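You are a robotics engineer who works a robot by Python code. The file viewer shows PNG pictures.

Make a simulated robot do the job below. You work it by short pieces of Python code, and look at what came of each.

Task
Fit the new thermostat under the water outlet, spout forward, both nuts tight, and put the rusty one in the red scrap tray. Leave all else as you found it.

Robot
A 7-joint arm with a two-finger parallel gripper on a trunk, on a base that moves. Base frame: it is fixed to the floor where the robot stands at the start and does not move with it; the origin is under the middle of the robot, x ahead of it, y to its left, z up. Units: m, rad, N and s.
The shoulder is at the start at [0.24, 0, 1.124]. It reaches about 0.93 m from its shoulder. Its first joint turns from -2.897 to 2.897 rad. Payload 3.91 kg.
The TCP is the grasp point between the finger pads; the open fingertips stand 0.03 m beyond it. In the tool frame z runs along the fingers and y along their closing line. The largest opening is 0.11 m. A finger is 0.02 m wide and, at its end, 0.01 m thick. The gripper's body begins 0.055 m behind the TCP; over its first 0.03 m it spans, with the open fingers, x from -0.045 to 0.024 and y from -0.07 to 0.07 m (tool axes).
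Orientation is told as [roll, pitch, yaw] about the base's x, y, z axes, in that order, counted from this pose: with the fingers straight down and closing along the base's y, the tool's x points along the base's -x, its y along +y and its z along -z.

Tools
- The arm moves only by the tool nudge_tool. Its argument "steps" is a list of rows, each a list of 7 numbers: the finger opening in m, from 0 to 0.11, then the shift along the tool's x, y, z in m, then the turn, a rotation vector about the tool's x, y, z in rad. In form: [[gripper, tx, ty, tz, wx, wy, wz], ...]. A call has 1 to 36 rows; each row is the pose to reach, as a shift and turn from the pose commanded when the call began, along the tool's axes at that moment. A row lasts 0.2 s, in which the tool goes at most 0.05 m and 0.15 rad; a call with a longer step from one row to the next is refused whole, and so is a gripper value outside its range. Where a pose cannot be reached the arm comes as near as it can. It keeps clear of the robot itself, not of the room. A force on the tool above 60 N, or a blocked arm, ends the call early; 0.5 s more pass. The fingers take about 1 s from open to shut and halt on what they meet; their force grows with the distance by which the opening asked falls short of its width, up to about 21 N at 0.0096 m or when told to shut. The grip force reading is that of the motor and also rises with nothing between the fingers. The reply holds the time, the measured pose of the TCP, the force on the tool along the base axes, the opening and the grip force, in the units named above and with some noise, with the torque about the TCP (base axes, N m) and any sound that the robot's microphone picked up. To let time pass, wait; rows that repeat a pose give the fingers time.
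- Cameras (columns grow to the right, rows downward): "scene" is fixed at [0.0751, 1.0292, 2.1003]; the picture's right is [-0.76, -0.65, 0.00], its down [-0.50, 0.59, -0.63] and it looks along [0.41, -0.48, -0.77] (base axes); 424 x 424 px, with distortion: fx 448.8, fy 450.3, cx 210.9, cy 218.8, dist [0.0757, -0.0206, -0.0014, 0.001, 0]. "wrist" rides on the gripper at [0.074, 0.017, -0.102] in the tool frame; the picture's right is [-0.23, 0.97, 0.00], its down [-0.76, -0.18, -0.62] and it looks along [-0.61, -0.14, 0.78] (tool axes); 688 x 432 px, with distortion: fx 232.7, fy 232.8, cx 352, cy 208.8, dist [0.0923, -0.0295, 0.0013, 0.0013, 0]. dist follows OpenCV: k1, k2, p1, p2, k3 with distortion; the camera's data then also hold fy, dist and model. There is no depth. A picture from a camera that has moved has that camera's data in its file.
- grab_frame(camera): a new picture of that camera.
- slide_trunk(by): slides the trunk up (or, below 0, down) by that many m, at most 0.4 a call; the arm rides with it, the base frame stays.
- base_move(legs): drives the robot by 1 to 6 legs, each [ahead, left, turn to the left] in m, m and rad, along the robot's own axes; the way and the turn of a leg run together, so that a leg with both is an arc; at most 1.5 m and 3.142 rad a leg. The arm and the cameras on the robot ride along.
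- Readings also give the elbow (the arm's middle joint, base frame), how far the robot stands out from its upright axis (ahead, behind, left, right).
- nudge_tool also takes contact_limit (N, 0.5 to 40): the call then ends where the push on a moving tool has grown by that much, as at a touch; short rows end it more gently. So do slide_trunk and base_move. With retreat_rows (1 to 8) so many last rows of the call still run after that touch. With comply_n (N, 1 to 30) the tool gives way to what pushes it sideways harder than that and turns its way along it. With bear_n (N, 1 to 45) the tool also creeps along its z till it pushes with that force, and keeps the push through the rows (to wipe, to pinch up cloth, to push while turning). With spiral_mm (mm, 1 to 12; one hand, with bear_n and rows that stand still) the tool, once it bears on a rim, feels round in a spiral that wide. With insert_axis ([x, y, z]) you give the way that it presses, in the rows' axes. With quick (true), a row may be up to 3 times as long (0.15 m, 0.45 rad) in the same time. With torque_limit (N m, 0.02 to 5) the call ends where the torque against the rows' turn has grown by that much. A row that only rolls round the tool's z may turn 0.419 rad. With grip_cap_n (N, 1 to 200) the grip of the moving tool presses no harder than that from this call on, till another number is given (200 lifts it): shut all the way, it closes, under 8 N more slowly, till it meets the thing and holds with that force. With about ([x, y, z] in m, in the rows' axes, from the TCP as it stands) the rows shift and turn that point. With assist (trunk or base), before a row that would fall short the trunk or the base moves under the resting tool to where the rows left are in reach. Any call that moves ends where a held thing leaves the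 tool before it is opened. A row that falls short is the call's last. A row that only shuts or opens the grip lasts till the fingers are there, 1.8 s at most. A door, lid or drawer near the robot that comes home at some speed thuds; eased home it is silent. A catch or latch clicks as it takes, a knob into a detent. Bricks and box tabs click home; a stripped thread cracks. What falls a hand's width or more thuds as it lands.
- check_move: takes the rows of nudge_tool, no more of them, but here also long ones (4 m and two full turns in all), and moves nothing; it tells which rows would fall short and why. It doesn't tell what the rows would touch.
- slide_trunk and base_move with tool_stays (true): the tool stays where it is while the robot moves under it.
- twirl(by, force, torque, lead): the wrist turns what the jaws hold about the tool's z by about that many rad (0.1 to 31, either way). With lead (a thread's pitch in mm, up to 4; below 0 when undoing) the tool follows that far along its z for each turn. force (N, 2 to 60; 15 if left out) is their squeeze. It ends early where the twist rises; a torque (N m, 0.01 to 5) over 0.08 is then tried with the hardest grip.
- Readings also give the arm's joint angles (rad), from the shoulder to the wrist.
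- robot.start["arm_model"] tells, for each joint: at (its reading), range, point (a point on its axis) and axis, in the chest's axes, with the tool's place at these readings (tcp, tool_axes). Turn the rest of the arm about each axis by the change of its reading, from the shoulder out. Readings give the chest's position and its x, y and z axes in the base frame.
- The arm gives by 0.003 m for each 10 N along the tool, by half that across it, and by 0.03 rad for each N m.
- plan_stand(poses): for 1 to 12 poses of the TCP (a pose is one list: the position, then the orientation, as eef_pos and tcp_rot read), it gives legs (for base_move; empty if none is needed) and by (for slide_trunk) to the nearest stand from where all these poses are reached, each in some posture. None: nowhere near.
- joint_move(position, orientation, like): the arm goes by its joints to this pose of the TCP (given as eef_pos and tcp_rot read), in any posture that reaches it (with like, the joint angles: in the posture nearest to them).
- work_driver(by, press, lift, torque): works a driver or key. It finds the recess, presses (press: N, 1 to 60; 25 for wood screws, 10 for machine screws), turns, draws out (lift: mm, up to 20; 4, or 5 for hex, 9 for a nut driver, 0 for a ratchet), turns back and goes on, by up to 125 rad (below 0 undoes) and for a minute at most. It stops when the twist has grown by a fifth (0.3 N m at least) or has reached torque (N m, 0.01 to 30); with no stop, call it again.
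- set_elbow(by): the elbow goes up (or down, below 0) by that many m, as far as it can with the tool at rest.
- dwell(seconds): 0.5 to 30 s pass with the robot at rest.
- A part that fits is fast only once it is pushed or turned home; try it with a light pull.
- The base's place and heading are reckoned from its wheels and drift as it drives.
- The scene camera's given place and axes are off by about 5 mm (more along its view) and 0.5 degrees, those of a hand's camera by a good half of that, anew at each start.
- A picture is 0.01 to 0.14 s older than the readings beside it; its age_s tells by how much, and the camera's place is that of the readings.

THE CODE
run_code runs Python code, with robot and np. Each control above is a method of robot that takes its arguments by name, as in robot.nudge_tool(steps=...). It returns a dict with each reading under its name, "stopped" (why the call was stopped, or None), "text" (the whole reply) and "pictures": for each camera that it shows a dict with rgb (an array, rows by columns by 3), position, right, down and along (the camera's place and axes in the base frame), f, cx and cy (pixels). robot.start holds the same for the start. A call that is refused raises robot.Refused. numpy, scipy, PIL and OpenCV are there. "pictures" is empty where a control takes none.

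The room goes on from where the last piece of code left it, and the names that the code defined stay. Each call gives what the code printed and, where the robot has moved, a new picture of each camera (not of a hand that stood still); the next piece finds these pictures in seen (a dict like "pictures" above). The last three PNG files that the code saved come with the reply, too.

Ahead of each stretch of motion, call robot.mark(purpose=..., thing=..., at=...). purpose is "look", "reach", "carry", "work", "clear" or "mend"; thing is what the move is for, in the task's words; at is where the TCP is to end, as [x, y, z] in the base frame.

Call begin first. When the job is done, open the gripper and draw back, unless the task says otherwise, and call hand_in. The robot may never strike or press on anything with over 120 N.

Request:
begin()

```text
The code runs in /workdir/runs/start0.
time_s: 0.0
eef_pos: [0.4339, -0.2368, 1.1413]
tcp_rot: [-0.002, 0.0, 0.0]
contact_force: [0.3, -0.7, 0.4]
torque: [0.04, 0.0, -0.04]
width: 0.1099
grip_force: 0.0
joint angles: [-0.312, 1.829, 0.991, 2.239, -2.149, -1.831, -2.08]
elbow: [0.5769, 0.0769, 1.2353]
trunk travel left (down, up): [-0.639, 0.044]
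robot x, y, heading: [-0.001, -0.0011, 0.003]
stands out: [0.652, 0.34, 0.34, 0.34]
chest position: [0.1399, 0.0014, 1.1229]
chest axes: [[1.0, 0.0, 0.0], [0.0, 1.0, 0.0], [0.0, 0.0, 1.0]]
at 0 s; pictures: scene, wrist
```

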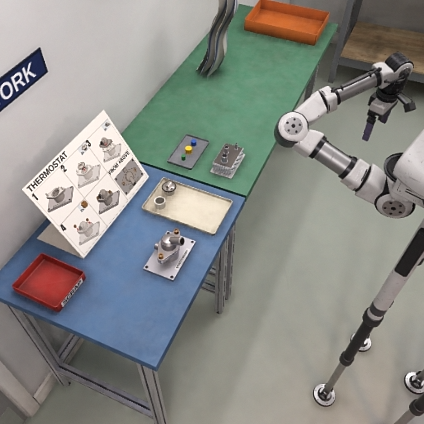

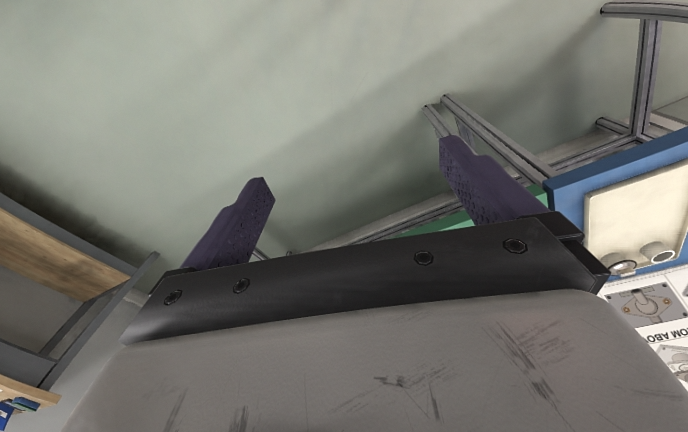

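```python
import cv2
from PIL import Image
print(robot.start.keys())
P=robot.start['pictures']
for k,v in P.items():
    print(k,{a:(b if a!='rgb' else b.shape) for a,b in v.items()})
print(robot.start['arm_model'])
def crop(p,box,s,name):
    im=p['rgb'] if isinstance(p,dict) else p
    x0,y0,x1,y1=box
    c=cv2.resize(im[y0:y1,x0:x1],None,fx=s,fy=s,interpolation=cv2.INTER_CUBIC)
    Image.fromarray(c).save(name)
crop(P['scene'],(10,100,160,270),6,'a.png')
crop(P['scene'],(125,125,255,295),6,'b.png')
crop(P['wrist'],(540,150,688,400),4,'c.png')
```

```text
dict_keys(['stopped', 'text', 'time_s', 'eef_pos', 'tcp_rot', 'contact_force', 'torque', 'width', 'grip_force', 'joint angles', 'elbow', 'trunk travel left (down, up)', 'robot x, y, heading', 'stands out', 'chest position', 'chest axes', 'pictures', 'arm_model'])
scene {'position': array([0.0751, 1.0292, 2.1003]), 'right': array([-0.7588, -0.6514,  0.    ]), 'down': array([-0.5041,  0.5872, -0.6333]), 'along': array([ 0.4125, -0.4805, -0.7739]), 'f': 448.8, 'cx': 210.9, 'cy': 218.8, 'fy': 450.3, 'dist': array([ 0.0757, -0.0206, -0.0014,  0.001 ,  0.    ]), 'model': 'radial', 'age_s': 0.128, 'rgb': (424, 424, 3)}
wrist {'position': array([ 0.3606, -0.2193,  1.2446]), 'right': array([ 0.2266,  0.974 , -0.0019]), 'down': array([ 0.7616, -0.1758,  0.6237]), 'along': array([ 0.6072, -0.1427, -0.7817]), 'f': 232.7, 'cx': 352.0, 'cy': 208.8, 'fy': 232.8, 'dist': array([ 0.0923, -0.0295,  0.0013,  0.0013,  0.    ]), 'model': 'radial', 'age_s': 0.104, 'rgb': (432, 688, 3)}
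{'at': [-0.31311, 1.82893, 0.99117, 2.23856, -2.14902, -1.83068, -2.08096], 'range': [[-2.86234, 2.86234], [-1.15192, 2.16421], [-2.56563, 2.56563], [0.03491, 2.56563], [-2.86234, 2.86234], [-2.00713, 2.00713], [-3.00197, 3.00197]], 'point': [[0.1, 0.0, 0.1], [0.1, 0.0, 0.0], [0.1993, 0.0322, 0.0276], [0.4355, 0.0776, 0.1106], [0.4094, -0.0296, 0.1589], [0.2939, -0.236, 0.222], [0.2939, -0.2361, 0.152]], 'axis': [[0.0, 0.0, -1.0], [0.3081, -0.9514, 0.0], [0.9198, 0.2978, 0.2553], [0.3719, -0.4553, -0.8089], [-0.4717, -0.8433, 0.2578], [-0.8728, 0.4881, -0.0004], [-0.0001, -0.0009, -1.0]], 'slides': [False, False, False, False, False, False, False], 'tcp': [0.2939, -0.2362, 0.017], 'tool_axes': [[-1.0, -0.0003, 0.0001], [-0.0003, 1.0, -0.0009], [-0.0001, -0.0009, -1.0]]}
at 0 s; pictures: a.png, b.png, c.png
```

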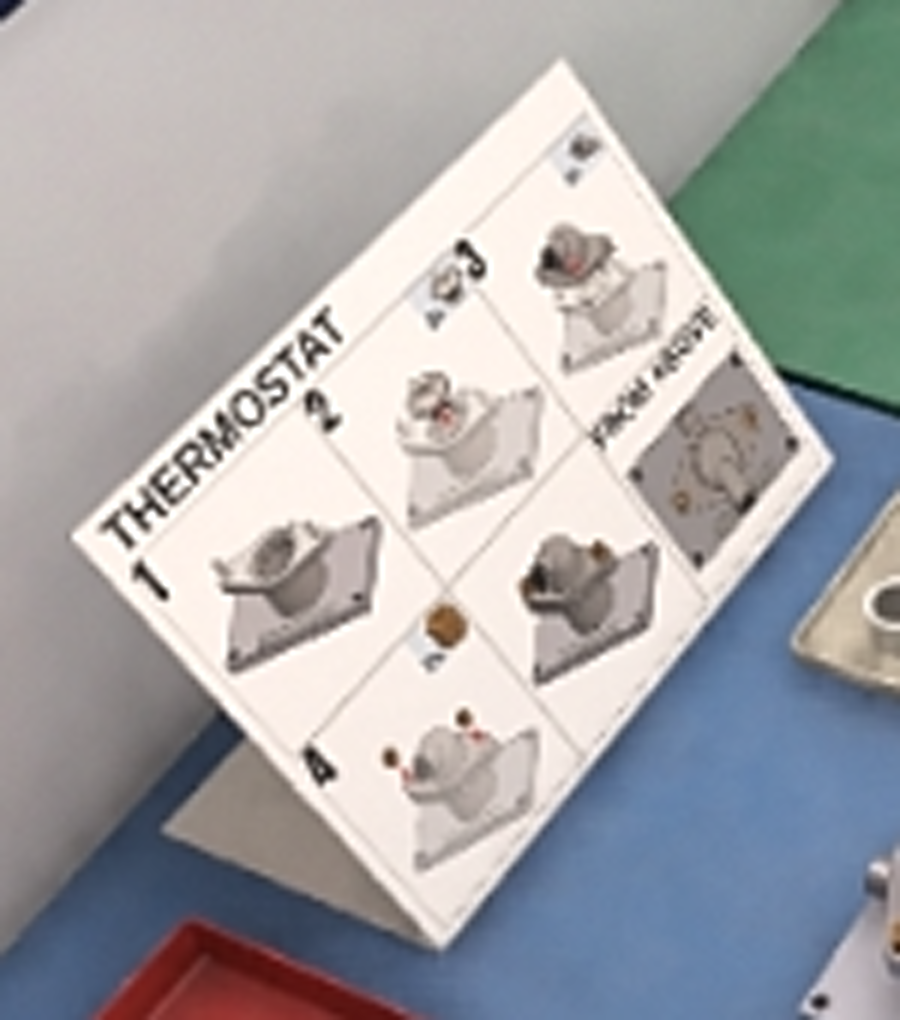

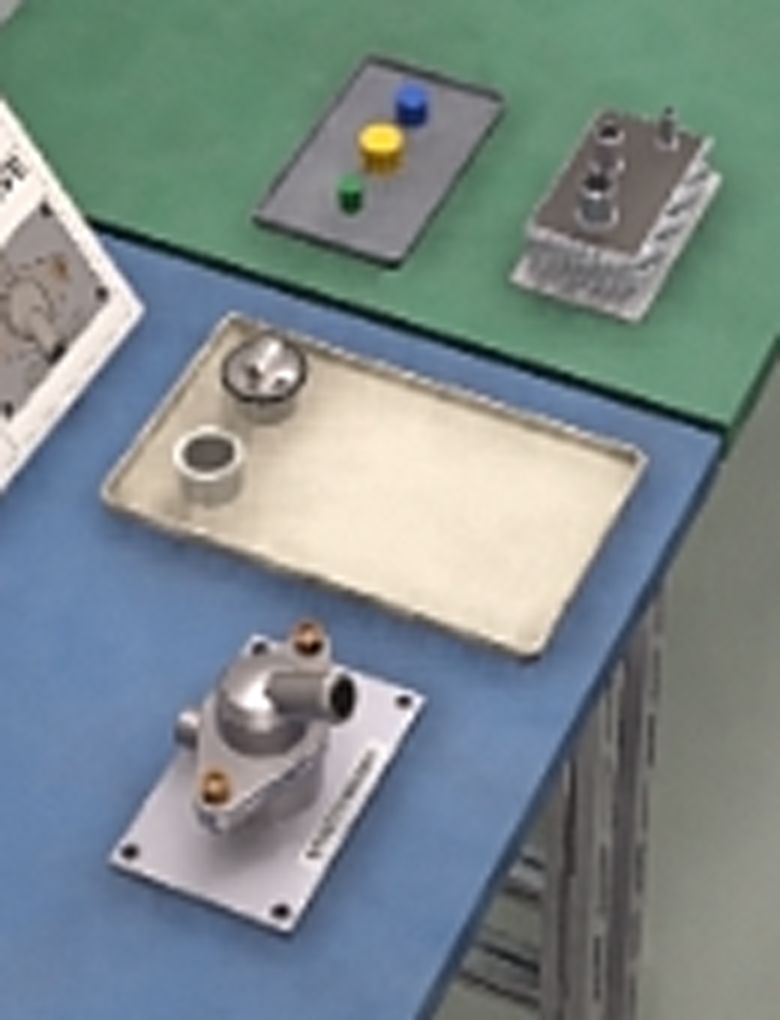

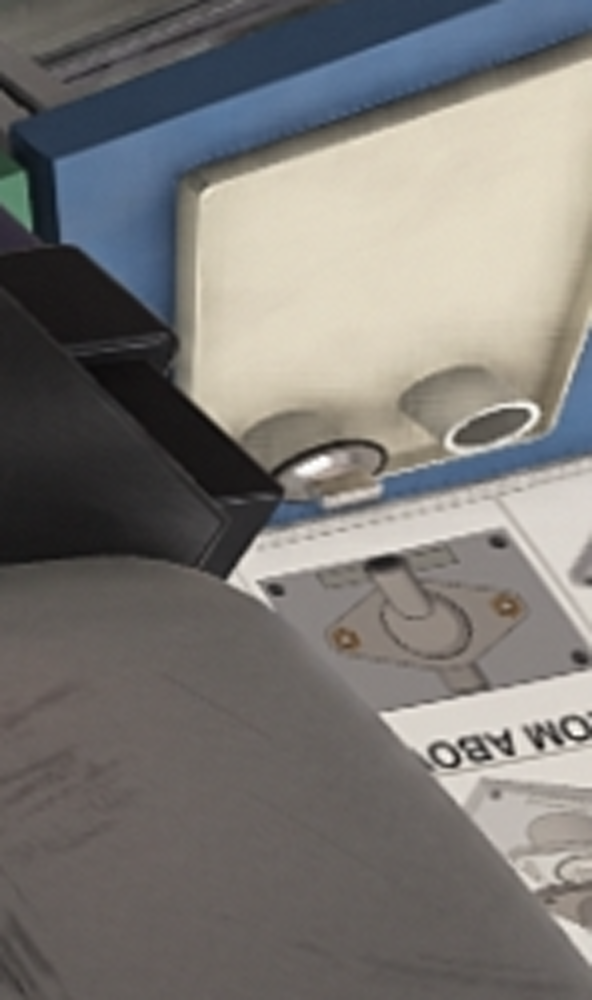

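```python
from scipy.spatial.transform import Rotation as Rot
np.set_printoptions(precision=4,suppress=True)
def Kof(p): return np.array([[p['f'],0,p['cx']],[0,p.get('fy',p['f']),p['cy']],[0,0,1.]])
def Rof(p): return np.array([p['right'],p['down'],p['along']]).T
def ray(p,uv):
    n=cv2.undistortPointsIter(np.array([[uv]],float),Kof(p),np.array(p['dist'],float),None,None,(3,100,1e-9))[0,0]
    d=Rof(p)@np.array([n[0],n[1],1]);return np.array(p['position']),d/np.linalg.norm(d)
def onz(p,uv,z):
    o,d=ray(p,uv);return o+d*(z-o[2])/d[2]
def proj(p,X):
    X=np.atleast_2d(X).astype(float)
    c=(X-np.array(p['position']))@Rof(p)
    return cv2.projectPoints(c,np.zeros(3),np.zeros(3),Kof(p),np.array(p['dist'],float))[0][:,0]
def tri(*obs):
    A=np.zeros((3,3));b=np.zeros(3);rs=[ray(p,uv) for p,uv in obs]
    for o,d in rs:
        M=np.eye(3)-np.outer(d,d);A+=M;b+=M@o
    X=np.linalg.solve(A,b)
    return X,[round(float(np.linalg.norm(np.cross(X-o,d))),4) for o,d in rs]
S=P['scene'];W=P['wrist']
def c2(box,s,u,v): return (box[0]+(u+.5)/s-.5,box[1]+(v+.5)/s-.5)
bs=lambda u,v:c2((125,125),6,u,v); bw=lambda u,v:c2((540,150),4,u,v)
print('table corner',tri((S,bs(722,432)),(W,bw(55,158))))
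print('tray corner',tri((S,bs(645,455)),(W,bw(195,180))))
print('cup',tri((S,bs(209,452)),(W,bw(493,427))))
print('thermo',tri((S,bs(264,372)),(W,bw(330,468))))
```

```text
table corner (array([0.7072, 0.0954, 0.8558]), [0.0041, 0.0041])
tray corner (array([0.7252, 0.1496, 0.8671]), [0.0044, 0.0044])
cup (array([0.9157, 0.3333, 0.8888]), [0.0028, 0.0028])
thermo (array([0.9358, 0.2651, 0.8895]), [0.003, 0.003])
at 0 s; pictures: none, as the robot has not moved
```

```python
zt=0.855
for n,uv,z in [('tab NR',bs(722,432),zt),('tab NL',(157,367),zt),('tray1',bs(645,455),zt+.012),('tray2',bs(535,657),zt+.012),('tray3',bs(103,495),zt+.012),('tray4',bs(232,315),zt+.012),
 ('plate1',bs(425,695),zt+.006),('plate2',bs(290,930),zt+.006),('plate3',bs(110,858),zt+.006),('plate4',bs(252,637),zt+.006),('nutR',bs(308,636),zt+.07),('nutL',bs(214,786),zt+.07),('dome',bs(260,690),zt+.09),('spout',bs(342,697),zt+.09),
 ('red1',(42,254),zt+.03),('red2',(85,273),zt+.03),('red3',(58,307),zt+.03),('red4',(12,286),zt+.03),('card1',(83,258),zt),('card2',(149,176),zt),('card3',(37,238),zt)]:
    print(n,onz(S,uv,z))
# average several frames
fr=[robot.grab_frame(camera='scene')['pictures']['scene']['rgb'].astype(float) for i in range(8)]
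av=np.mean(fr,0).astype(np.uint8)
crop(av,(135,215,205,290),12,'a.png')
def ortho(p,x0,x1,y0,y1,z,res,name,im=None):
    xs=np.arange(x1,x0,-res);ys=np.arange(y1,y0,-res)
    X,Y=np.meshgrid(xs,ys,indexing='ij')
    uv=proj(p,np.c_[X.ravel(),Y.ravel(),np.full(X.size,z)]).reshape(X.shape+(2,)).astype(np.float32)
    o=cv2.remap(p['rgb'] if im is None else im,uv[...,0],uv[...,1],cv2.INTER_CUBIC)
    if name: Image.fromarray(o).save(name)
    return o
ortho(S,.55,1.35,0,1.1,zt,.001,'b.png',av)
crop(av,(145,170,185,215),20,'c.png')
```

```text
tab NR [0.7121 0.0923 0.855 ]
tab NL [0.5046 0.7614 0.855 ]
tray1 [0.7301 0.1469 0.867 ]
tray2 [0.6807 0.3087 0.867 ]
tray3 [0.9581 0.3852 0.867 ]
tray4 [1.0054 0.2262 0.867 ]
plate1 [0.7137 0.3669 0.861 ]
plate2 [0.6645 0.5298 0.861 ]
plate3 [0.7705 0.5607 0.861 ]
plate4 [0.818  0.4013 0.861 ]
nutR [0.7567 0.4131 0.925 ]
nutL [0.7256 0.518  0.925 ]
dome [0.7395 0.4667 0.945 ]
spout [0.7031 0.4416 0.945 ]
red1 [1.0442 0.7457 0.885 ]
red2 [0.8814 0.7025 0.885 ]
red3 [0.8485 0.8305 0.885 ]
red4 [1.0139 0.8764 0.885 ]
card1 [0.9524 0.6611 0.855 ]
card2 [1.0603 0.2503 0.855 ]
card3 [1.1362 0.7095 0.855 ]
at 0 s; pictures: a.png, b.png, c.png
```

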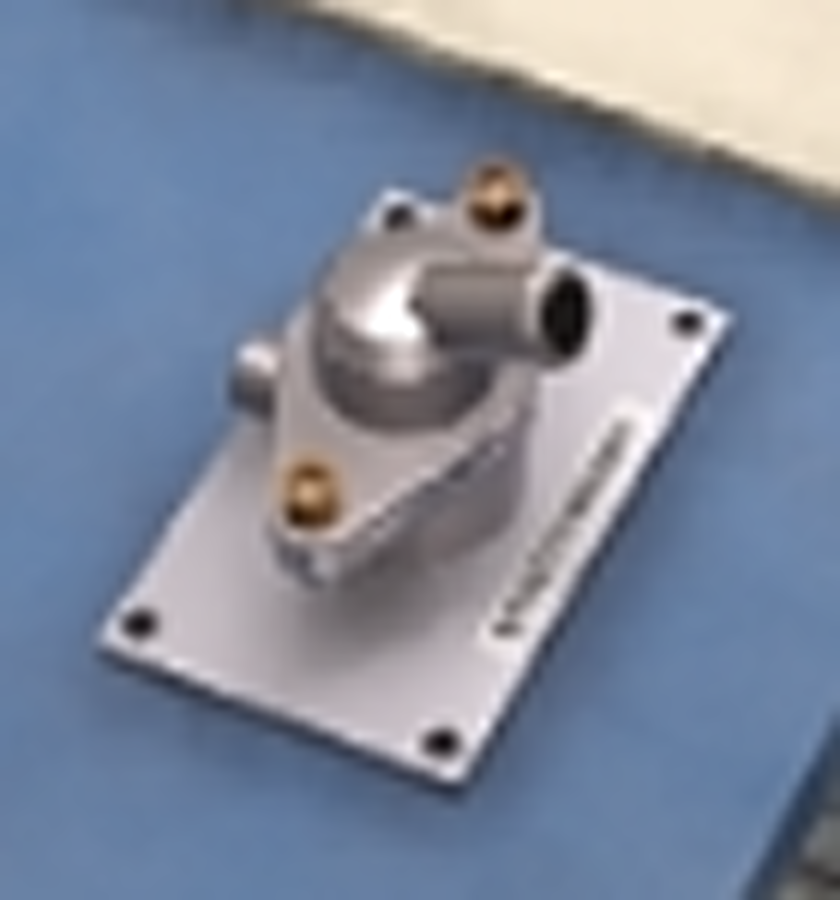

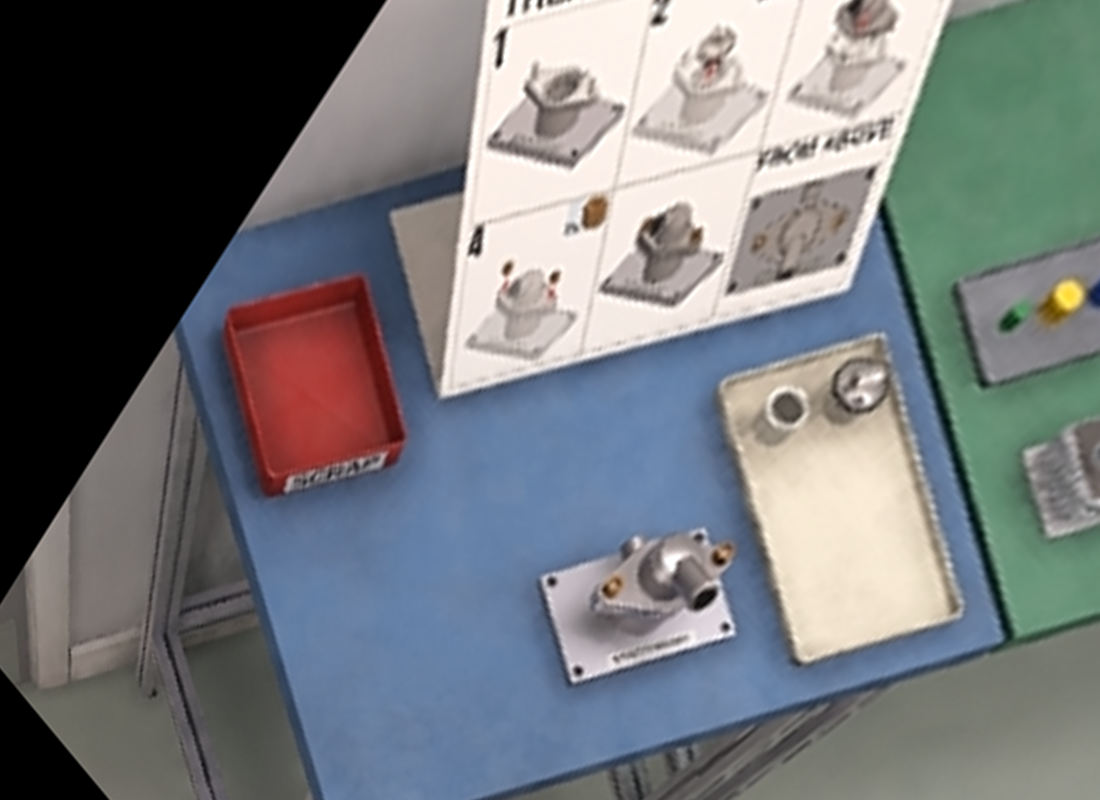

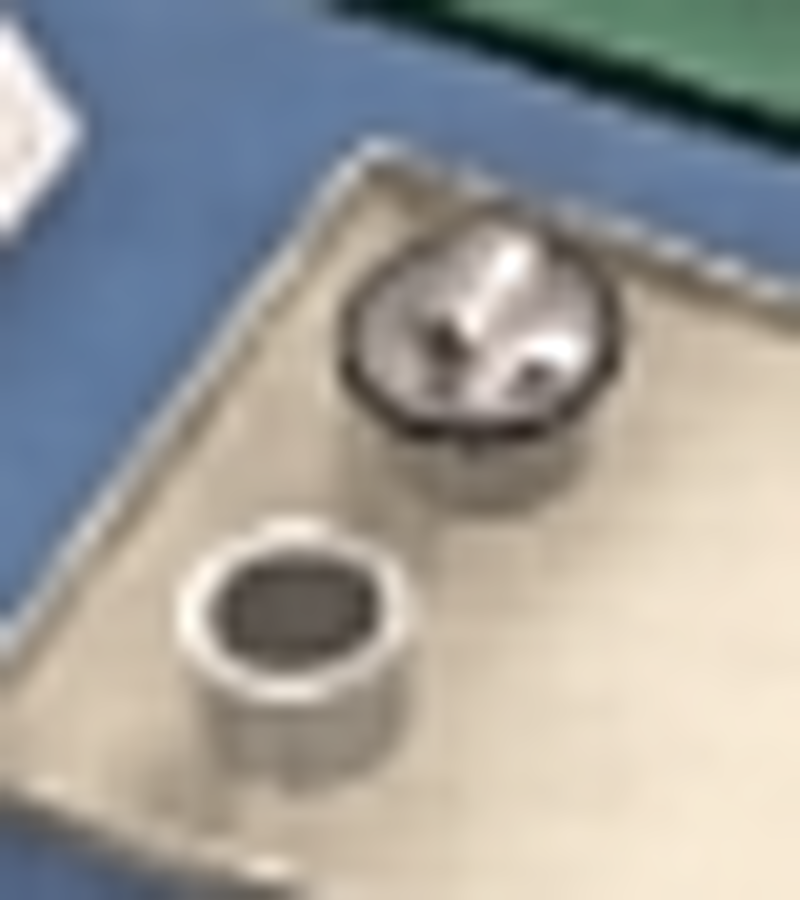

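```python
AM=robot.start['arm_model']
def fk(q,chest,caxes):
    T=np.eye(4);pts=[]
    for i in range(7):
        a=np.array(AM['axis'][i]);a/=np.linalg.norm(a);p=np.array(AM['point'][i])
        pts.append(T[:3,:3]@p+T[:3,3])
        R=Rot.from_rotvec(a*(q[i]-AM['at'][i])).as_matrix()
        M=np.eye(4);M[:3,:3]=R;M[:3,3]=p-R@p;T=T@M
    C=np.array(caxes).T
    pos=chest+C@(T[:3,:3]@np.array(AM['tcp'])+T[:3,3]);R=C@T[:3,:3]@np.array(AM['tool_axes']).T
    return pos,R,[chest+C@p for p in pts]
R0=np.diag([-1.,1,-1])
def Rt(rpy): return Rot.from_euler('xyz',rpy).as_matrix()@R0
from scipy.optimize import least_squares
rg=np.array(AM['range'])
def ik(pos,R,chest,cax,q0):
    def f(q):
        p,r,_=fk(q,chest,cax);return np.r_[(p-pos)*10,Rot.from_matrix(r@R.T).as_rotvec()*3,0.02*(q-q0)]
    s=least_squares(f,q0,bounds=(rg[:,0],rg[:,1]));return s.x,np.linalg.norm(s.fun[:6])
poses=[[.757,.413,.95,0,0,.29],[.726,.518,.95,0,0,.29],[.76,.25,.885,0,0,.29],[.936,.265,.92,0,0,.29],[.936,.265,.92,0,0,.29+1.57],[.936,.265,.92,0,0,.29-1.57],[.74,.465,.95,0,0,.29+1.57],[.74,.465,.95,0,0,.29-1.57],[.93,.79,.92,0,0,.29],[.93,.79,.92,0,0,.29+1.57],[.93,.79,.92,0,0,.29-1.57]]
print(robot.plan_stand(poses=poses)['text'])
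h=.29;u=np.array([np.cos(h),np.sin(h),0]);v=np.array([-np.sin(h),np.cos(h),0])
for b in [(0.11,0.39)]:
    ch=np.array([b[0],b[1],1.123])+.14*u
    for p in poses:
        q,e=ik(np.array(p[:3]),Rt(p[3:]),ch,[u,v,[0,0,1]],np.array(AM['at']))
        print(p,q.round(2),round(e,3),fk(q,ch,[u,v,[0,0,1]])[2][3])
```

```text
legs: [[0.225, 0.45, 0.0]]
by: -0.1
[0.757, 0.413, 0.95, 0, 0, 0.29] [-0.65  1.58  1.49  2.1  -1.62 -1.63 -1.45] 0.0 [0.5811 0.7281 1.1309]
[0.726, 0.518, 0.95, 0, 0, 0.29] [-0.96  1.56  1.48  2.19 -1.62 -1.65 -1.24] 0.0 [0.488  0.7886 1.1242]
[0.76, 0.25, 0.885, 0, 0, 0.29] [-0.21  1.53  1.63  1.92 -1.52 -1.53 -1.71] 0.0 [0.6723 0.6004 1.1078]
[0.936, 0.265, 0.92, 0, 0, 0.29] [-0.02  1.57  1.57  1.24 -1.57 -1.57 -1.22] 0.0 [0.6938 0.5337 1.1238]
[0.936, 0.265, 0.92, 0, 0, 1.86] [-0.02  1.57  1.57  1.24 -1.57 -1.57 -2.79] 0.0 [0.6938 0.5336 1.1239]
[0.936, 0.265, 0.92, 0, 0, -1.28] [-0.02  1.57  1.57  1.24 -1.57 -1.57  0.34] 0.001 [0.6938 0.5337 1.1238]
[0.74, 0.465, 0.95, 0, 0, 1.86] [-0.81  1.62  1.51  2.16 -1.65 -1.6  -2.92] 0.0 [0.5349 0.7626 1.1433]
[0.74, 0.465, 0.95, 0, 0, -1.28] [-0.8   1.55  1.47  2.16 -1.61 -1.67  0.21] 0.0 [0.5368 0.7621 1.1194]
[0.93, 0.79, 0.92, 0, 0, 0.29] [-0.68  1.57  1.57  0.92 -1.57 -1.57 -0.24] 0.001 [0.5723 0.7358 1.1239]
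[0.93, 0.79, 0.92, 0, 0, 1.86] [-0.68  1.57  1.57  0.92 -1.57 -1.57 -1.81] 0.0 [0.5724 0.7358 1.1239]
[0.93, 0.79, 0.92, 0, 0, -1.28] [-0.68  1.57  1.57  0.92 -1.57 -1.57  1.33] 0.001 [0.5722 0.7359 1.1239]
at 0 s; pictures: scene, wrist
```

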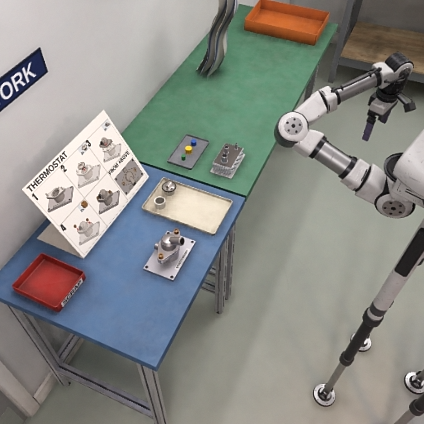

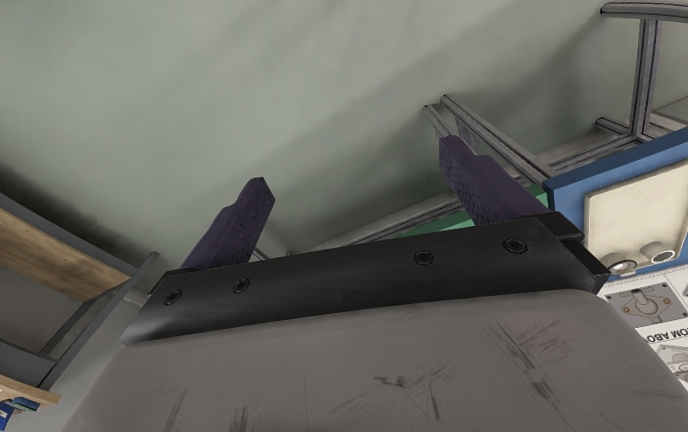

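```python
S0=dict(S);S0['rgb']=av
th=.29;M=np.array([[np.sin(th),-(1-np.cos(th))],[1-np.cos(th),np.sin(th)]])/th
a,l=np.linalg.solve(M,[0.12,0.39]);print(a,l)
robot.mark(purpose='reach',thing='water outlet nuts',at=[0.604,0.287,1.141])
r=robot.base_move(legs=[[a,l,th]]);print(r['text']);last=r
```

```text
0.17570781883294995 0.3698629112070875
time_s: 3.6
eef_pos: [0.606, 0.2894, 1.1406]
tcp_rot: [-0.002, 0.001, 0.294]
contact_force: [0.4, 0.0, 0.4]
torque: [0.02, -0.01, -0.01]
width: 0.1099
grip_force: 0.1
joint angles: [-0.312, 1.829, 0.991, 2.239, -2.149, -1.831, -2.08]
elbow: [0.6475, 0.6335, 1.232]
trunk travel left (down, up): [-0.639, 0.044]
robot x, y, heading: [0.1225, 0.3921, 0.297]
stands out: [0.652, 0.34, 0.34, 0.34]
chest position: [0.2551, 0.4315, 1.1236]
chest axes: [[0.9574, 0.2888, -0.0002], [-0.2888, 0.9574, -0.0003], [0.0001, 0.0003, 1.0]]
at 4 s; pictures: scene, wrist
```

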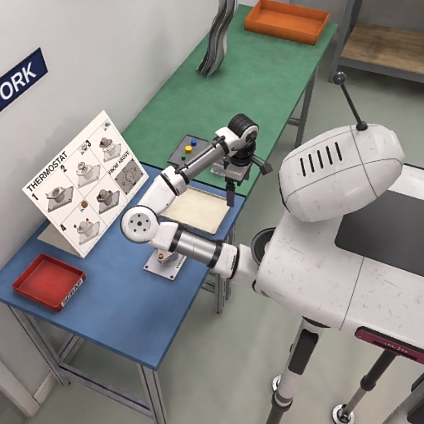

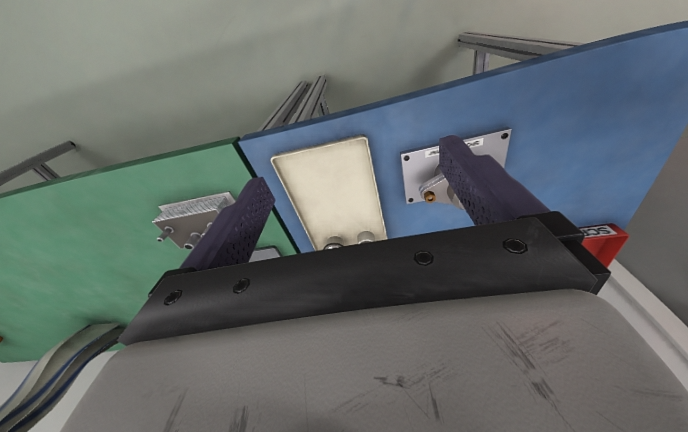

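```python
def snap(n=5,cam='wrist'):
    fs=[robot.grab_frame(camera=cam) for i in range(n)]
    ps=[f['pictures'][cam] for f in fs]
    p=dict(ps[-1]);p['rgb']=np.mean([q['rgb'].astype(float) for q in ps],0).round().astype(np.uint8)
    for k in('position','right','down','along'): p[k]=np.mean([q[k] for q in ps],0)
    if 'eef_pos' in fs[0]:
        p['tcp']=np.mean([f['eef_pos'] for f in fs],0);p['rot']=np.mean([f['tcp_rot'] for f in fs],0)
    return p
g=robot.grab_frame(camera='wrist');print(g.keys(),g['text'])
W1=snap();print({k:v for k,v in W1.items() if k!='rgb'})
crop(W1,(390,115,530,220),8,'a.png');crop(W1,(230,120,400,265),6,'b.png')
```

```text
dict_keys(['stopped', 'text', 'taken', 'pictures']) taken
{'position': array([0.5295, 0.2864, 1.2437]), 'right': array([-0.0637,  0.998 , -0.0012]), 'down': array([0.7812, 0.0506, 0.6222]), 'along': array([ 0.621 ,  0.0387, -0.7829]), 'f': 232.7, 'cx': 352.0, 'cy': 208.8, 'fy': 232.8, 'dist': array([ 0.0923, -0.0295,  0.0013,  0.0013,  0.    ]), 'model': 'radial', 'age_s': 0.098}
at 4 s; pictures: a.png, b.png
```

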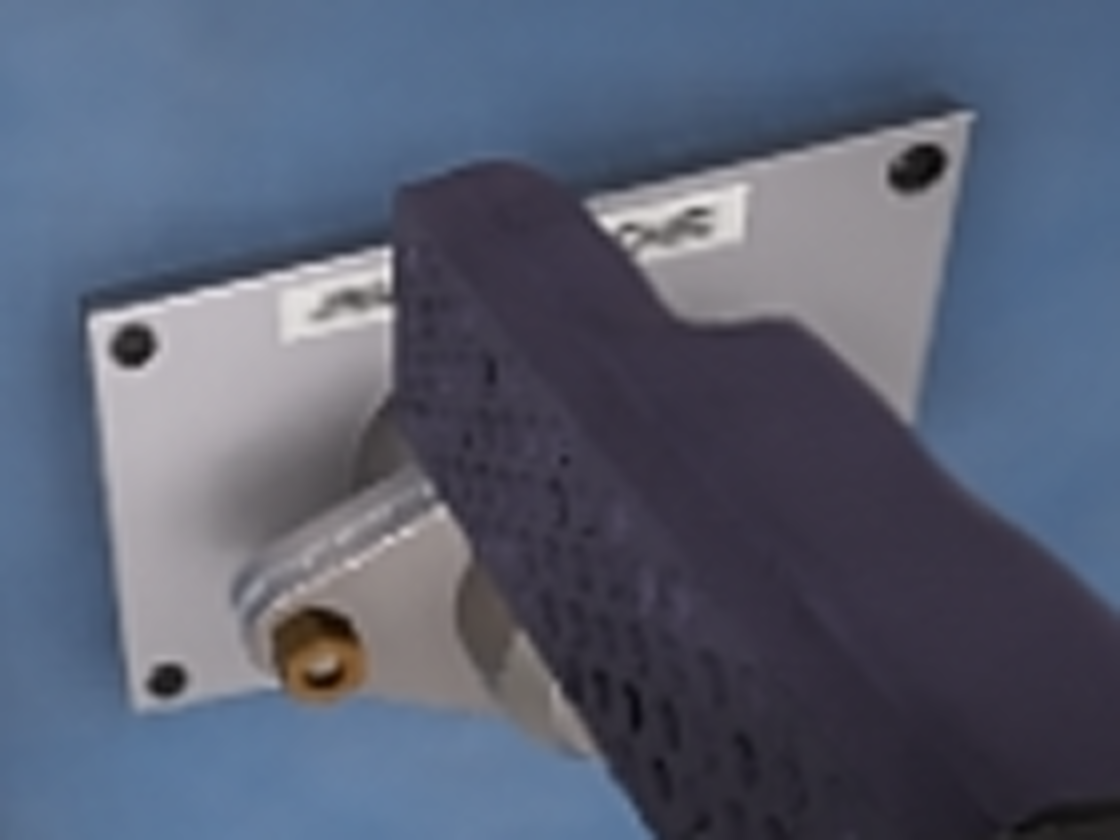

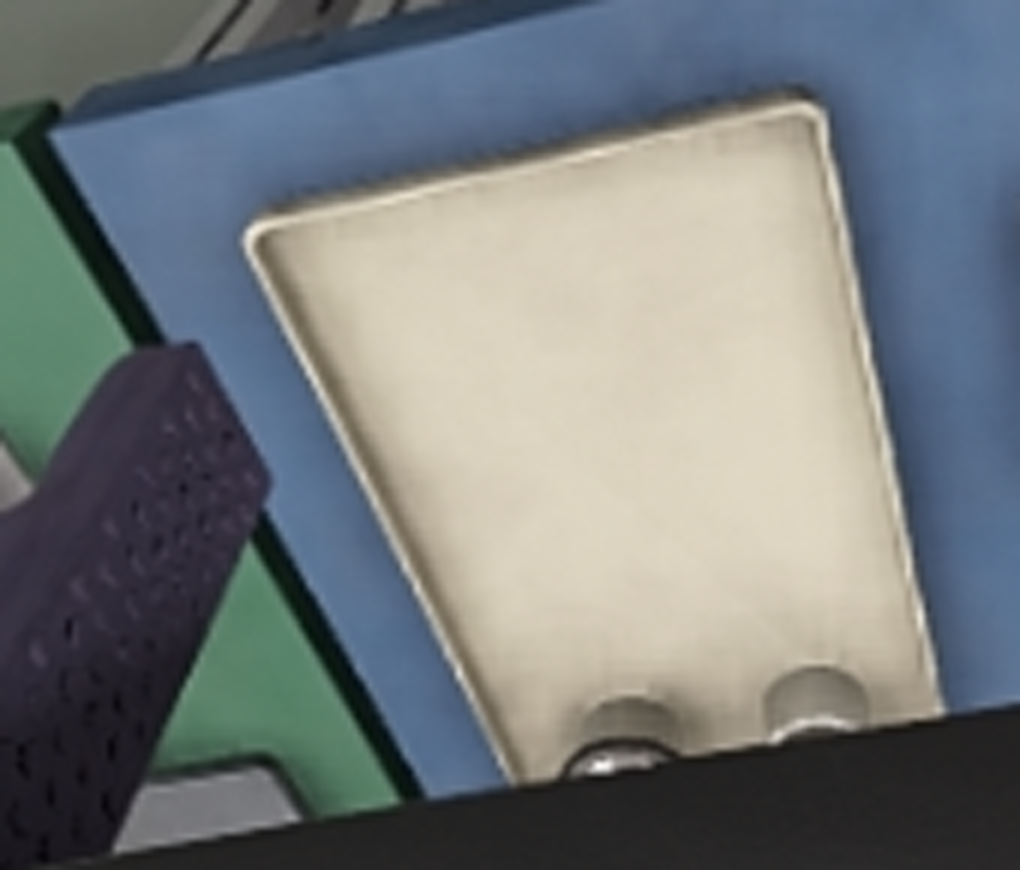

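```python
b1=lambda u,v:c2((390,115),8,u,v); b2=lambda u,v:c2((135,215),12,u,v)
print('nutR',tri((S,b2(496,187)),(W1,b1(323,665))))
print('boltNR',tri((S,b2(686,321)),(W1,b1(132,345))))
print('boltNL',tri((S,b2(441,743)),(W1,b1(917,168))))
print('boltFR',tri((S,b2(398,216)),(W1,b1(166,680))))
print('corner',tri((S,bs(722,432)),(W1,c2((230,120),6,50,133))))
print(r.keys())
```

```text
nutR (array([0.7429, 0.4228, 0.9429]), [0.0042, 0.0042])
boltNR (array([0.7064, 0.3889, 0.8804]), [0.0039, 0.0039])
boltNL (array([0.6631, 0.5323, 0.8789]), [0.0044, 0.0044])
boltFR (array([0.7937, 0.4153, 0.8794]), [0.0043, 0.0043])
corner (array([0.6912, 0.1191, 0.8905]), [0.0024, 0.0024])
dict_keys(['stopped', 'text', 'time_s', 'eef_pos', 'tcp_rot', 'contact_force', 'torque', 'width', 'grip_force', 'joint angles', 'elbow', 'trunk travel left (down, up)', 'robot x, y, heading', 'stands out', 'chest position', 'chest axes', 'pictures'])
at 4 s; pictures: none, as the robot has not moved
```

```python
print([robot.grab_frame(camera='wrist')['pictures']['wrist']['position'] for i in range(4)])
from scipy.spatial.transform import Slerp
from scipy.ndimage import gaussian_filter1d
def pose(r=None):
    r=r or last
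    return np.array(r['eef_pos'],float),Rt(r['tcp_rot'])
G=0.11
def show(r):
    print({k:r.get(k) for k in('time_s','eef_pos','tcp_rot','contact_force','torque','width','grip_force','joint angles','stopped')})
    ex=[l for l in r['text'].split('\n') if l.split(':')[0] not in robot.start.keys()]
    if ex: print(ex)
def rows_for(wps,g=None,vmax=0.04,wmax=0.13,start=None,rnd=0.015,gspan=(0,1)):
    # wps: list of (pos, R or yaw or None); rounded corners, eased ends
    p0,Ra=start or pose()
    ps=[p0];Rs=[Ra]
    for p,R in wps:
        ps.append(np.array(p,float));Rs.append(Rs[-1] if R is None else (Rt([0,0,R]) if np.isscalar(R) else R))
    L=[0]
    for i in range(1,len(ps)):
        L.append(L[-1]+max(np.linalg.norm(ps[i]-ps[i-1])/vmax,Rot.from_matrix(Rs[i-1].T@Rs[i]).magnitude()/wmax,1e-3))
    L=np.array(L);N=600;s=np.linspace(0,L[-1],N)
    Pp=np.array([np.interp(s,L,np.array(ps)[:,k]) for k in range(3)]).T
    RV=(Rot.from_matrix(Ra.T)*Slerp(L,Rot.from_matrix(Rs))(s)).as_rotvec()
    D=np.c_[(Pp-p0)@Ra,RV]
    if len(wps)>1 and rnd>0:
        sg=min(rnd/vmax/L[-1]*N,N/8);k=N-1
        E=np.r_[2*D[0]-D[k:0:-1],D,2*D[-1]-D[-2::-1]]
        D=gaussian_filter1d(E,sg,axis=0)[k:k+N]
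    n=int(np.ceil(L[-1]+1)) if L[-1]>0.6 else 1
    w=np.ones(n)
    if n>2: w[0]=w[-1]=.5
    t=np.cumsum(w)/w.sum()
    rows=[]
    for ti in t:
        d=[np.interp(ti*L[-1],s,D[:,k]) for k in range(6)]
        gi=G if g is None else (g if ti>=gspan[0] else G)
        rows.append([float(gi)]+[float(x) for x in d])
    return rows
def go(wps,g=None,hold=0,vmax=0.04,wmax=0.13,start=None,rnd=0.015,gspan=(0,1),**kw):
    global last,G
    rows=rows_for(wps,g,vmax,wmax,start,rnd,gspan);rows+=[rows[-1]]*hold
    last=robot.nudge_tool(steps=rows,**kw)
    if g is not None:G=g
    show(last);return last
robot.mark(purpose='reach',thing='right nut',at=[0.748,0.425,1.03])
go([([0.748,0.425,1.03],0.29)],g=0.03)
W2=snap();Image.fromarray(cv2.resize(W2['rgb'],None,fx=2,fy=2,interpolation=cv2.INTER_CUBIC)).save('a.png')
```

```text
[array([0.5295, 0.2864, 1.2437]), array([0.5295, 0.2864, 1.2437]), array([0.5295, 0.2864, 1.2437]), array([0.5295, 0.2864, 1.2437])]
{'time_s': 5.5, 'eef_pos': [0.7472, 0.4263, 1.0303], 'tcp_rot': [0.002, 0.0, 0.291], 'contact_force': [0.4, 0.0, 0.4], 'torque': [0.01, 0.01, -0.02], 'width': 0.0298, 'grip_force': 0.0, 'joint angles': [-0.696, 1.705, 1.333, 2.124, -1.812, -1.703, -1.456], 'stopped': None}
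["joints allow a turn about the tool's z of: [4.363, -1.571]"]
at 5 s; pictures: scene, wrist, a.png
```

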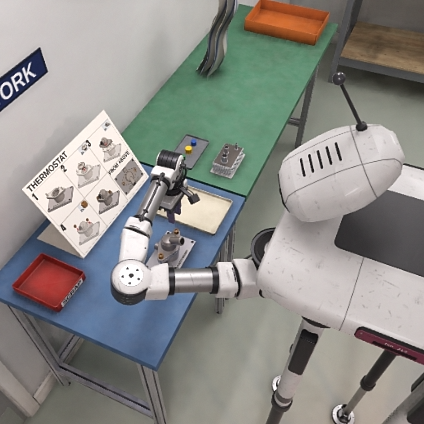

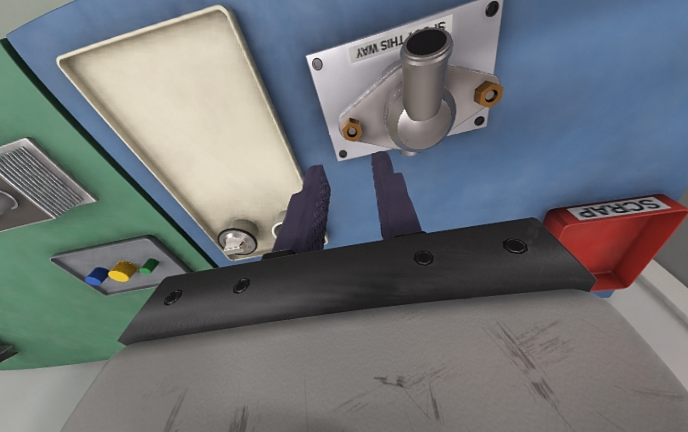

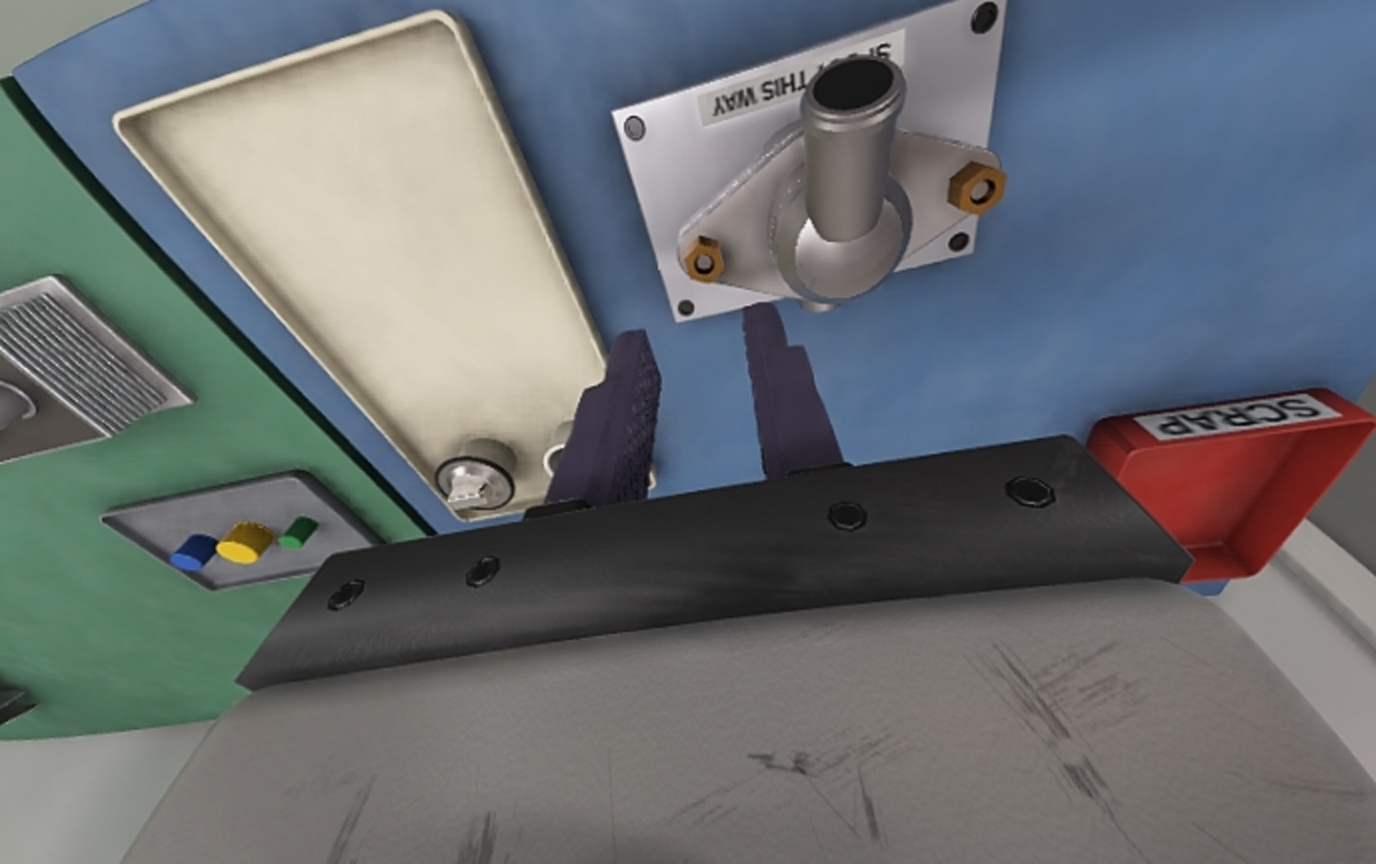

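```python
def gcrop(p,box,s,name=None,pts=None,step=10):
    im=p['rgb'];x0,y0,x1,y1=box
    c=cv2.resize(im[y0:y1,x0:x1],None,fx=s,fy=s,interpolation=cv2.INTER_CUBIC).copy()
    if pts is not None:
        for q in pts: cv2.circle(c,(int(round((q[0]-x0+.5)*s-.5)),int(round((q[1]-y0+.5)*s-.5))),2,(0,255,0),-1)
    if name:Image.fromarray(c).save(name)
    return c
gcrop(W2,(300,50,400,170),9,'a.png');gcrop(W2,(420,0,520,135),8,'b.png');gcrop(W2,(280,140,430,260),7,'c.png')
print({k:v for k,v in W2.items() if k!='rgb'})
```

```text
{'position': array([0.6713, 0.4209, 1.1333]), 'right': array([-0.0636,  0.998 ,  0.0039]), 'down': array([0.7818, 0.0473, 0.6218]), 'along': array([ 0.6203,  0.0426, -0.7832]), 'f': 232.7, 'cx': 352.0, 'cy': 208.8, 'fy': 232.8, 'dist': array([ 0.0923, -0.0295,  0.0013,  0.0013,  0.    ]), 'model': 'radial', 'age_s': 0.112}
at 5 s; pictures: a.png, b.png, c.png
```

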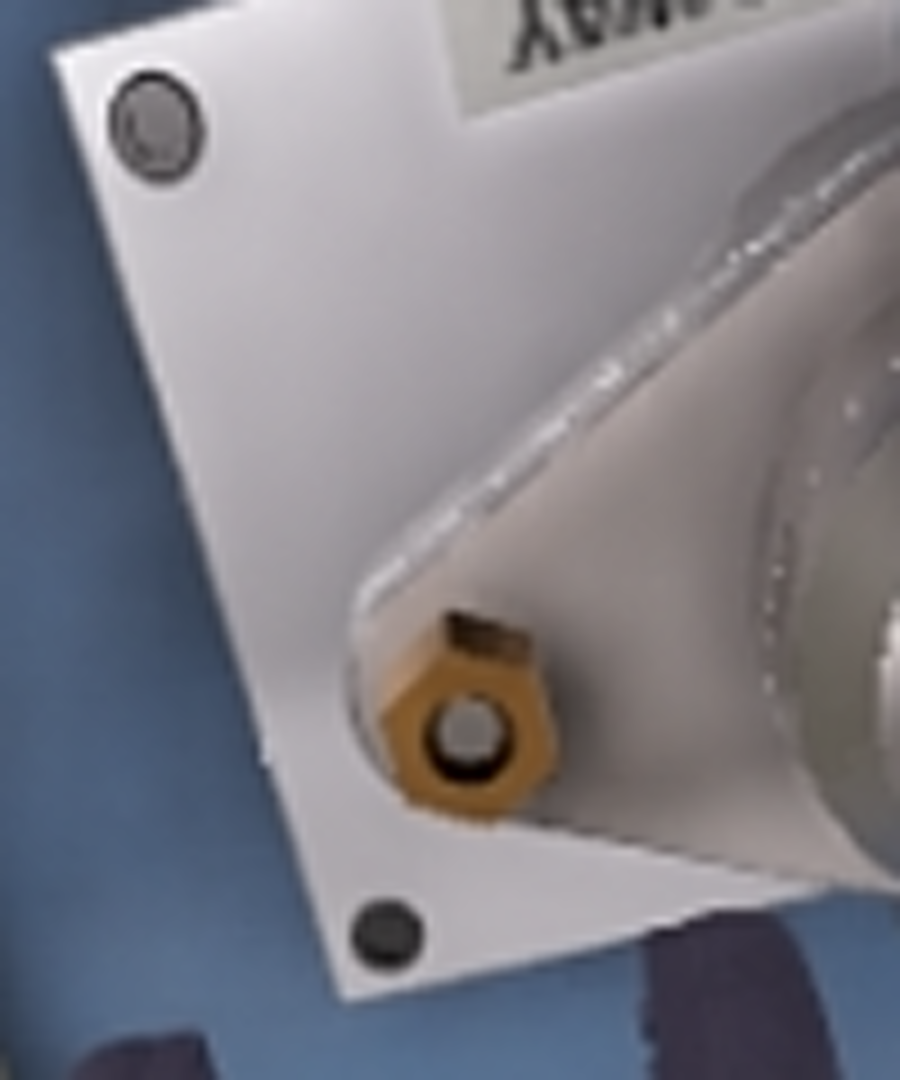

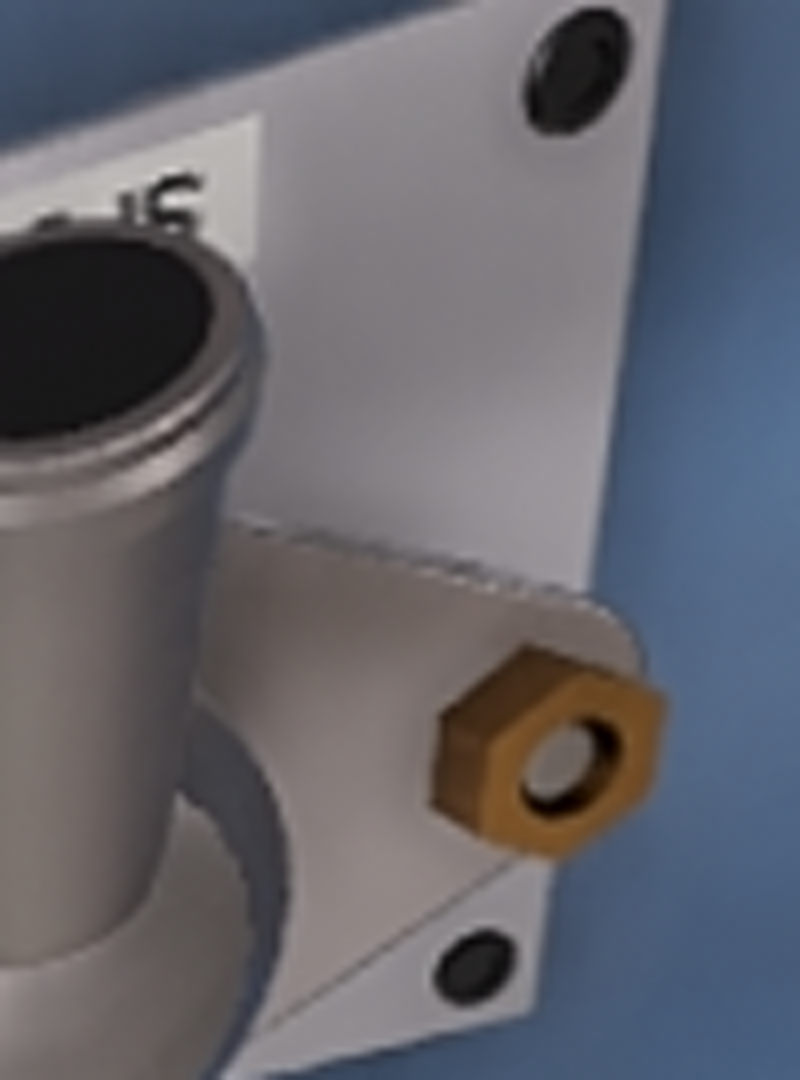

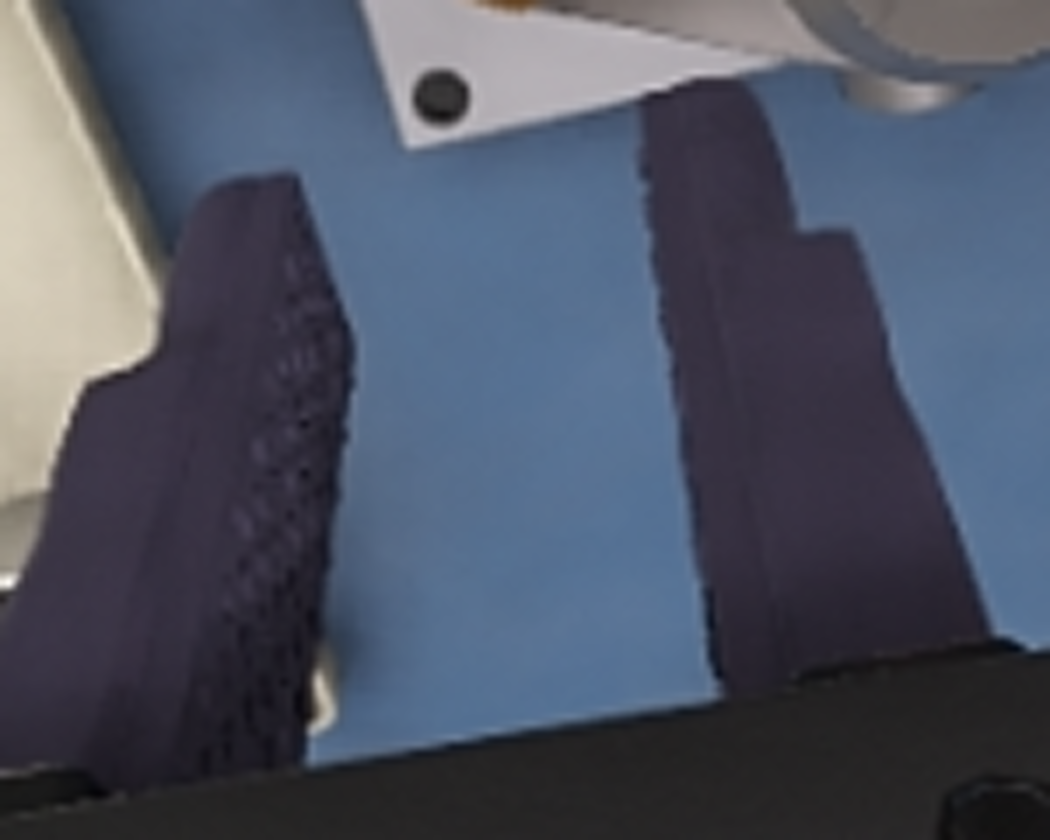

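```python
a2=lambda u,v:c2((300,50),9,u,v); a3=lambda u,v:c2((420,0),8,u,v); a4=lambda u,v:c2((280,140),7,u,v)
OBS={'nutR':{'W1':b1(323,665),'W2':a2(469,738)},'bNR':{'W1':b1(132,345),'W2':a2(157,127)},'bNL':{'W1':b1(917,168),'W2':a3(578,70)},'bFR':{'W1':b1(166,680),'W2':a2(387,934)},'bFL':{'W2':a3(474,966)},
'cNR':{'W1':b1(87,318),'W2':a2(52,55)},'cFR':{'W1':b1(136,712),'W2':a2(343,1002)},'nutL':{'W2':a3(571,767)},'tab':{'W1':c2((230,120),6,50,133),'W2':(6.5,37.5)}}
V={'W1':W1,'W2':W2}
for k,o in OBS.items():
    if len(o)>1: print(k,tri(*[(V[n],uv) for n,uv in o.items()]))
# mount
for rr,pp in[(robot.start,W),(r,W1),(last,W2)]:
    p,R=pose(rr);print(R.T@(pp['position']-p),(R.T@Rof(pp)).T.ravel())
Rct=Rot.from_matrix([pose(rr)[1].T@Rof(pp) for rr,pp in[(robot.start,W),(r,W1),(last,W2)]]).mean().as_matrix()
tct=np.mean([pose(rr)[1].T@(pp['position']-pose(rr)[0]) for rr,pp in[(robot.start,W),(r,W1),(last,W2)]],0)
TC=dict(W2);TC.update(position=tct,right=Rct[:,0],down=Rct[:,1],along=Rct[:,2])
print(proj(TC,[[.01,-.015,.03],[-.01,-.015,.03],[.01,.015,.03]]),a4(296,172),a4(355,340),a4(640,95))
print(proj(TC,[[.01,-.055,.03],[-.01,-.055,.03],[.01,.055,.03],[-.01,.055,.03]]),c2((230,120),6,195,342),c2((230,120),6,272,480),b1(396,188),b1(394,410))
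for uv in [a4(296,172),a4(355,340),a4(640,95),c2((230,120),6,195,342),c2((230,120),6,272,480),b1(396,188),b1(394,410)]: print(onz(TC,uv,.03))
```

```text
nutR (array([0.7444, 0.4262, 0.9337]), [0.0003, 0.0003])
bNR (array([0.7066, 0.3909, 0.8707]), [0.0, 0.0])
bNL (array([0.6611, 0.5363, 0.8711]), [0.0004, 0.0004])
bFR (array([0.795 , 0.4183, 0.8701]), [0.0001, 0.0001])
cNR (array([0.7014, 0.3803, 0.8698]), [0.0001, 0.0001])
cFR (array([0.8048, 0.4127, 0.8709]), [0.0001, 0.0001])
tab (array([0.705 , 0.1022, 0.8565]), [0.0011, 0.0011])
[ 0.0733  0.0173 -0.1033] [-0.2266  0.974  -0.     -0.7616 -0.177  -0.6233 -0.6072 -0.1411  0.782 ]
[ 0.0742  0.0191 -0.1031] [-0.2282  0.9736 -0.001  -0.7617 -0.1792 -0.6226 -0.6064 -0.1414  0.7826]
[ 0.0743  0.0168 -0.103 ] [-0.2254  0.9743 -0.002  -0.7625 -0.1778 -0.6222 -0.6064 -0.1387  0.7829]
[[324.2755 163.883 ]
 [333.0632 189.6478]
 [371.1113 153.7825]] (321.85714285714283, 164.14285714285714) (330.2857142857143, 188.14285714285714) (371.0, 153.14285714285714)
[[265.1771 176.1538]
 [278.3119 200.3009]
 [439.3232 138.5122]
 [439.0417 168.5   ]] (262.0833333333333, 176.58333333333334) (274.9166666666667, 199.58333333333331) (439.0625, 138.0625) (438.8125, 165.8125)
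[ 0.0102 -0.0165  0.03  ]
[-0.0084 -0.0165  0.03  ]
[0.0104 0.015  0.03  ]
[ 0.0101 -0.0571  0.03  ]
[-0.0089 -0.057   0.03  ]
[0.0103 0.0549 0.03  ]
[-0.008   0.0549  0.03  ]
at 5 s; pictures: none, as the robot has not moved
```

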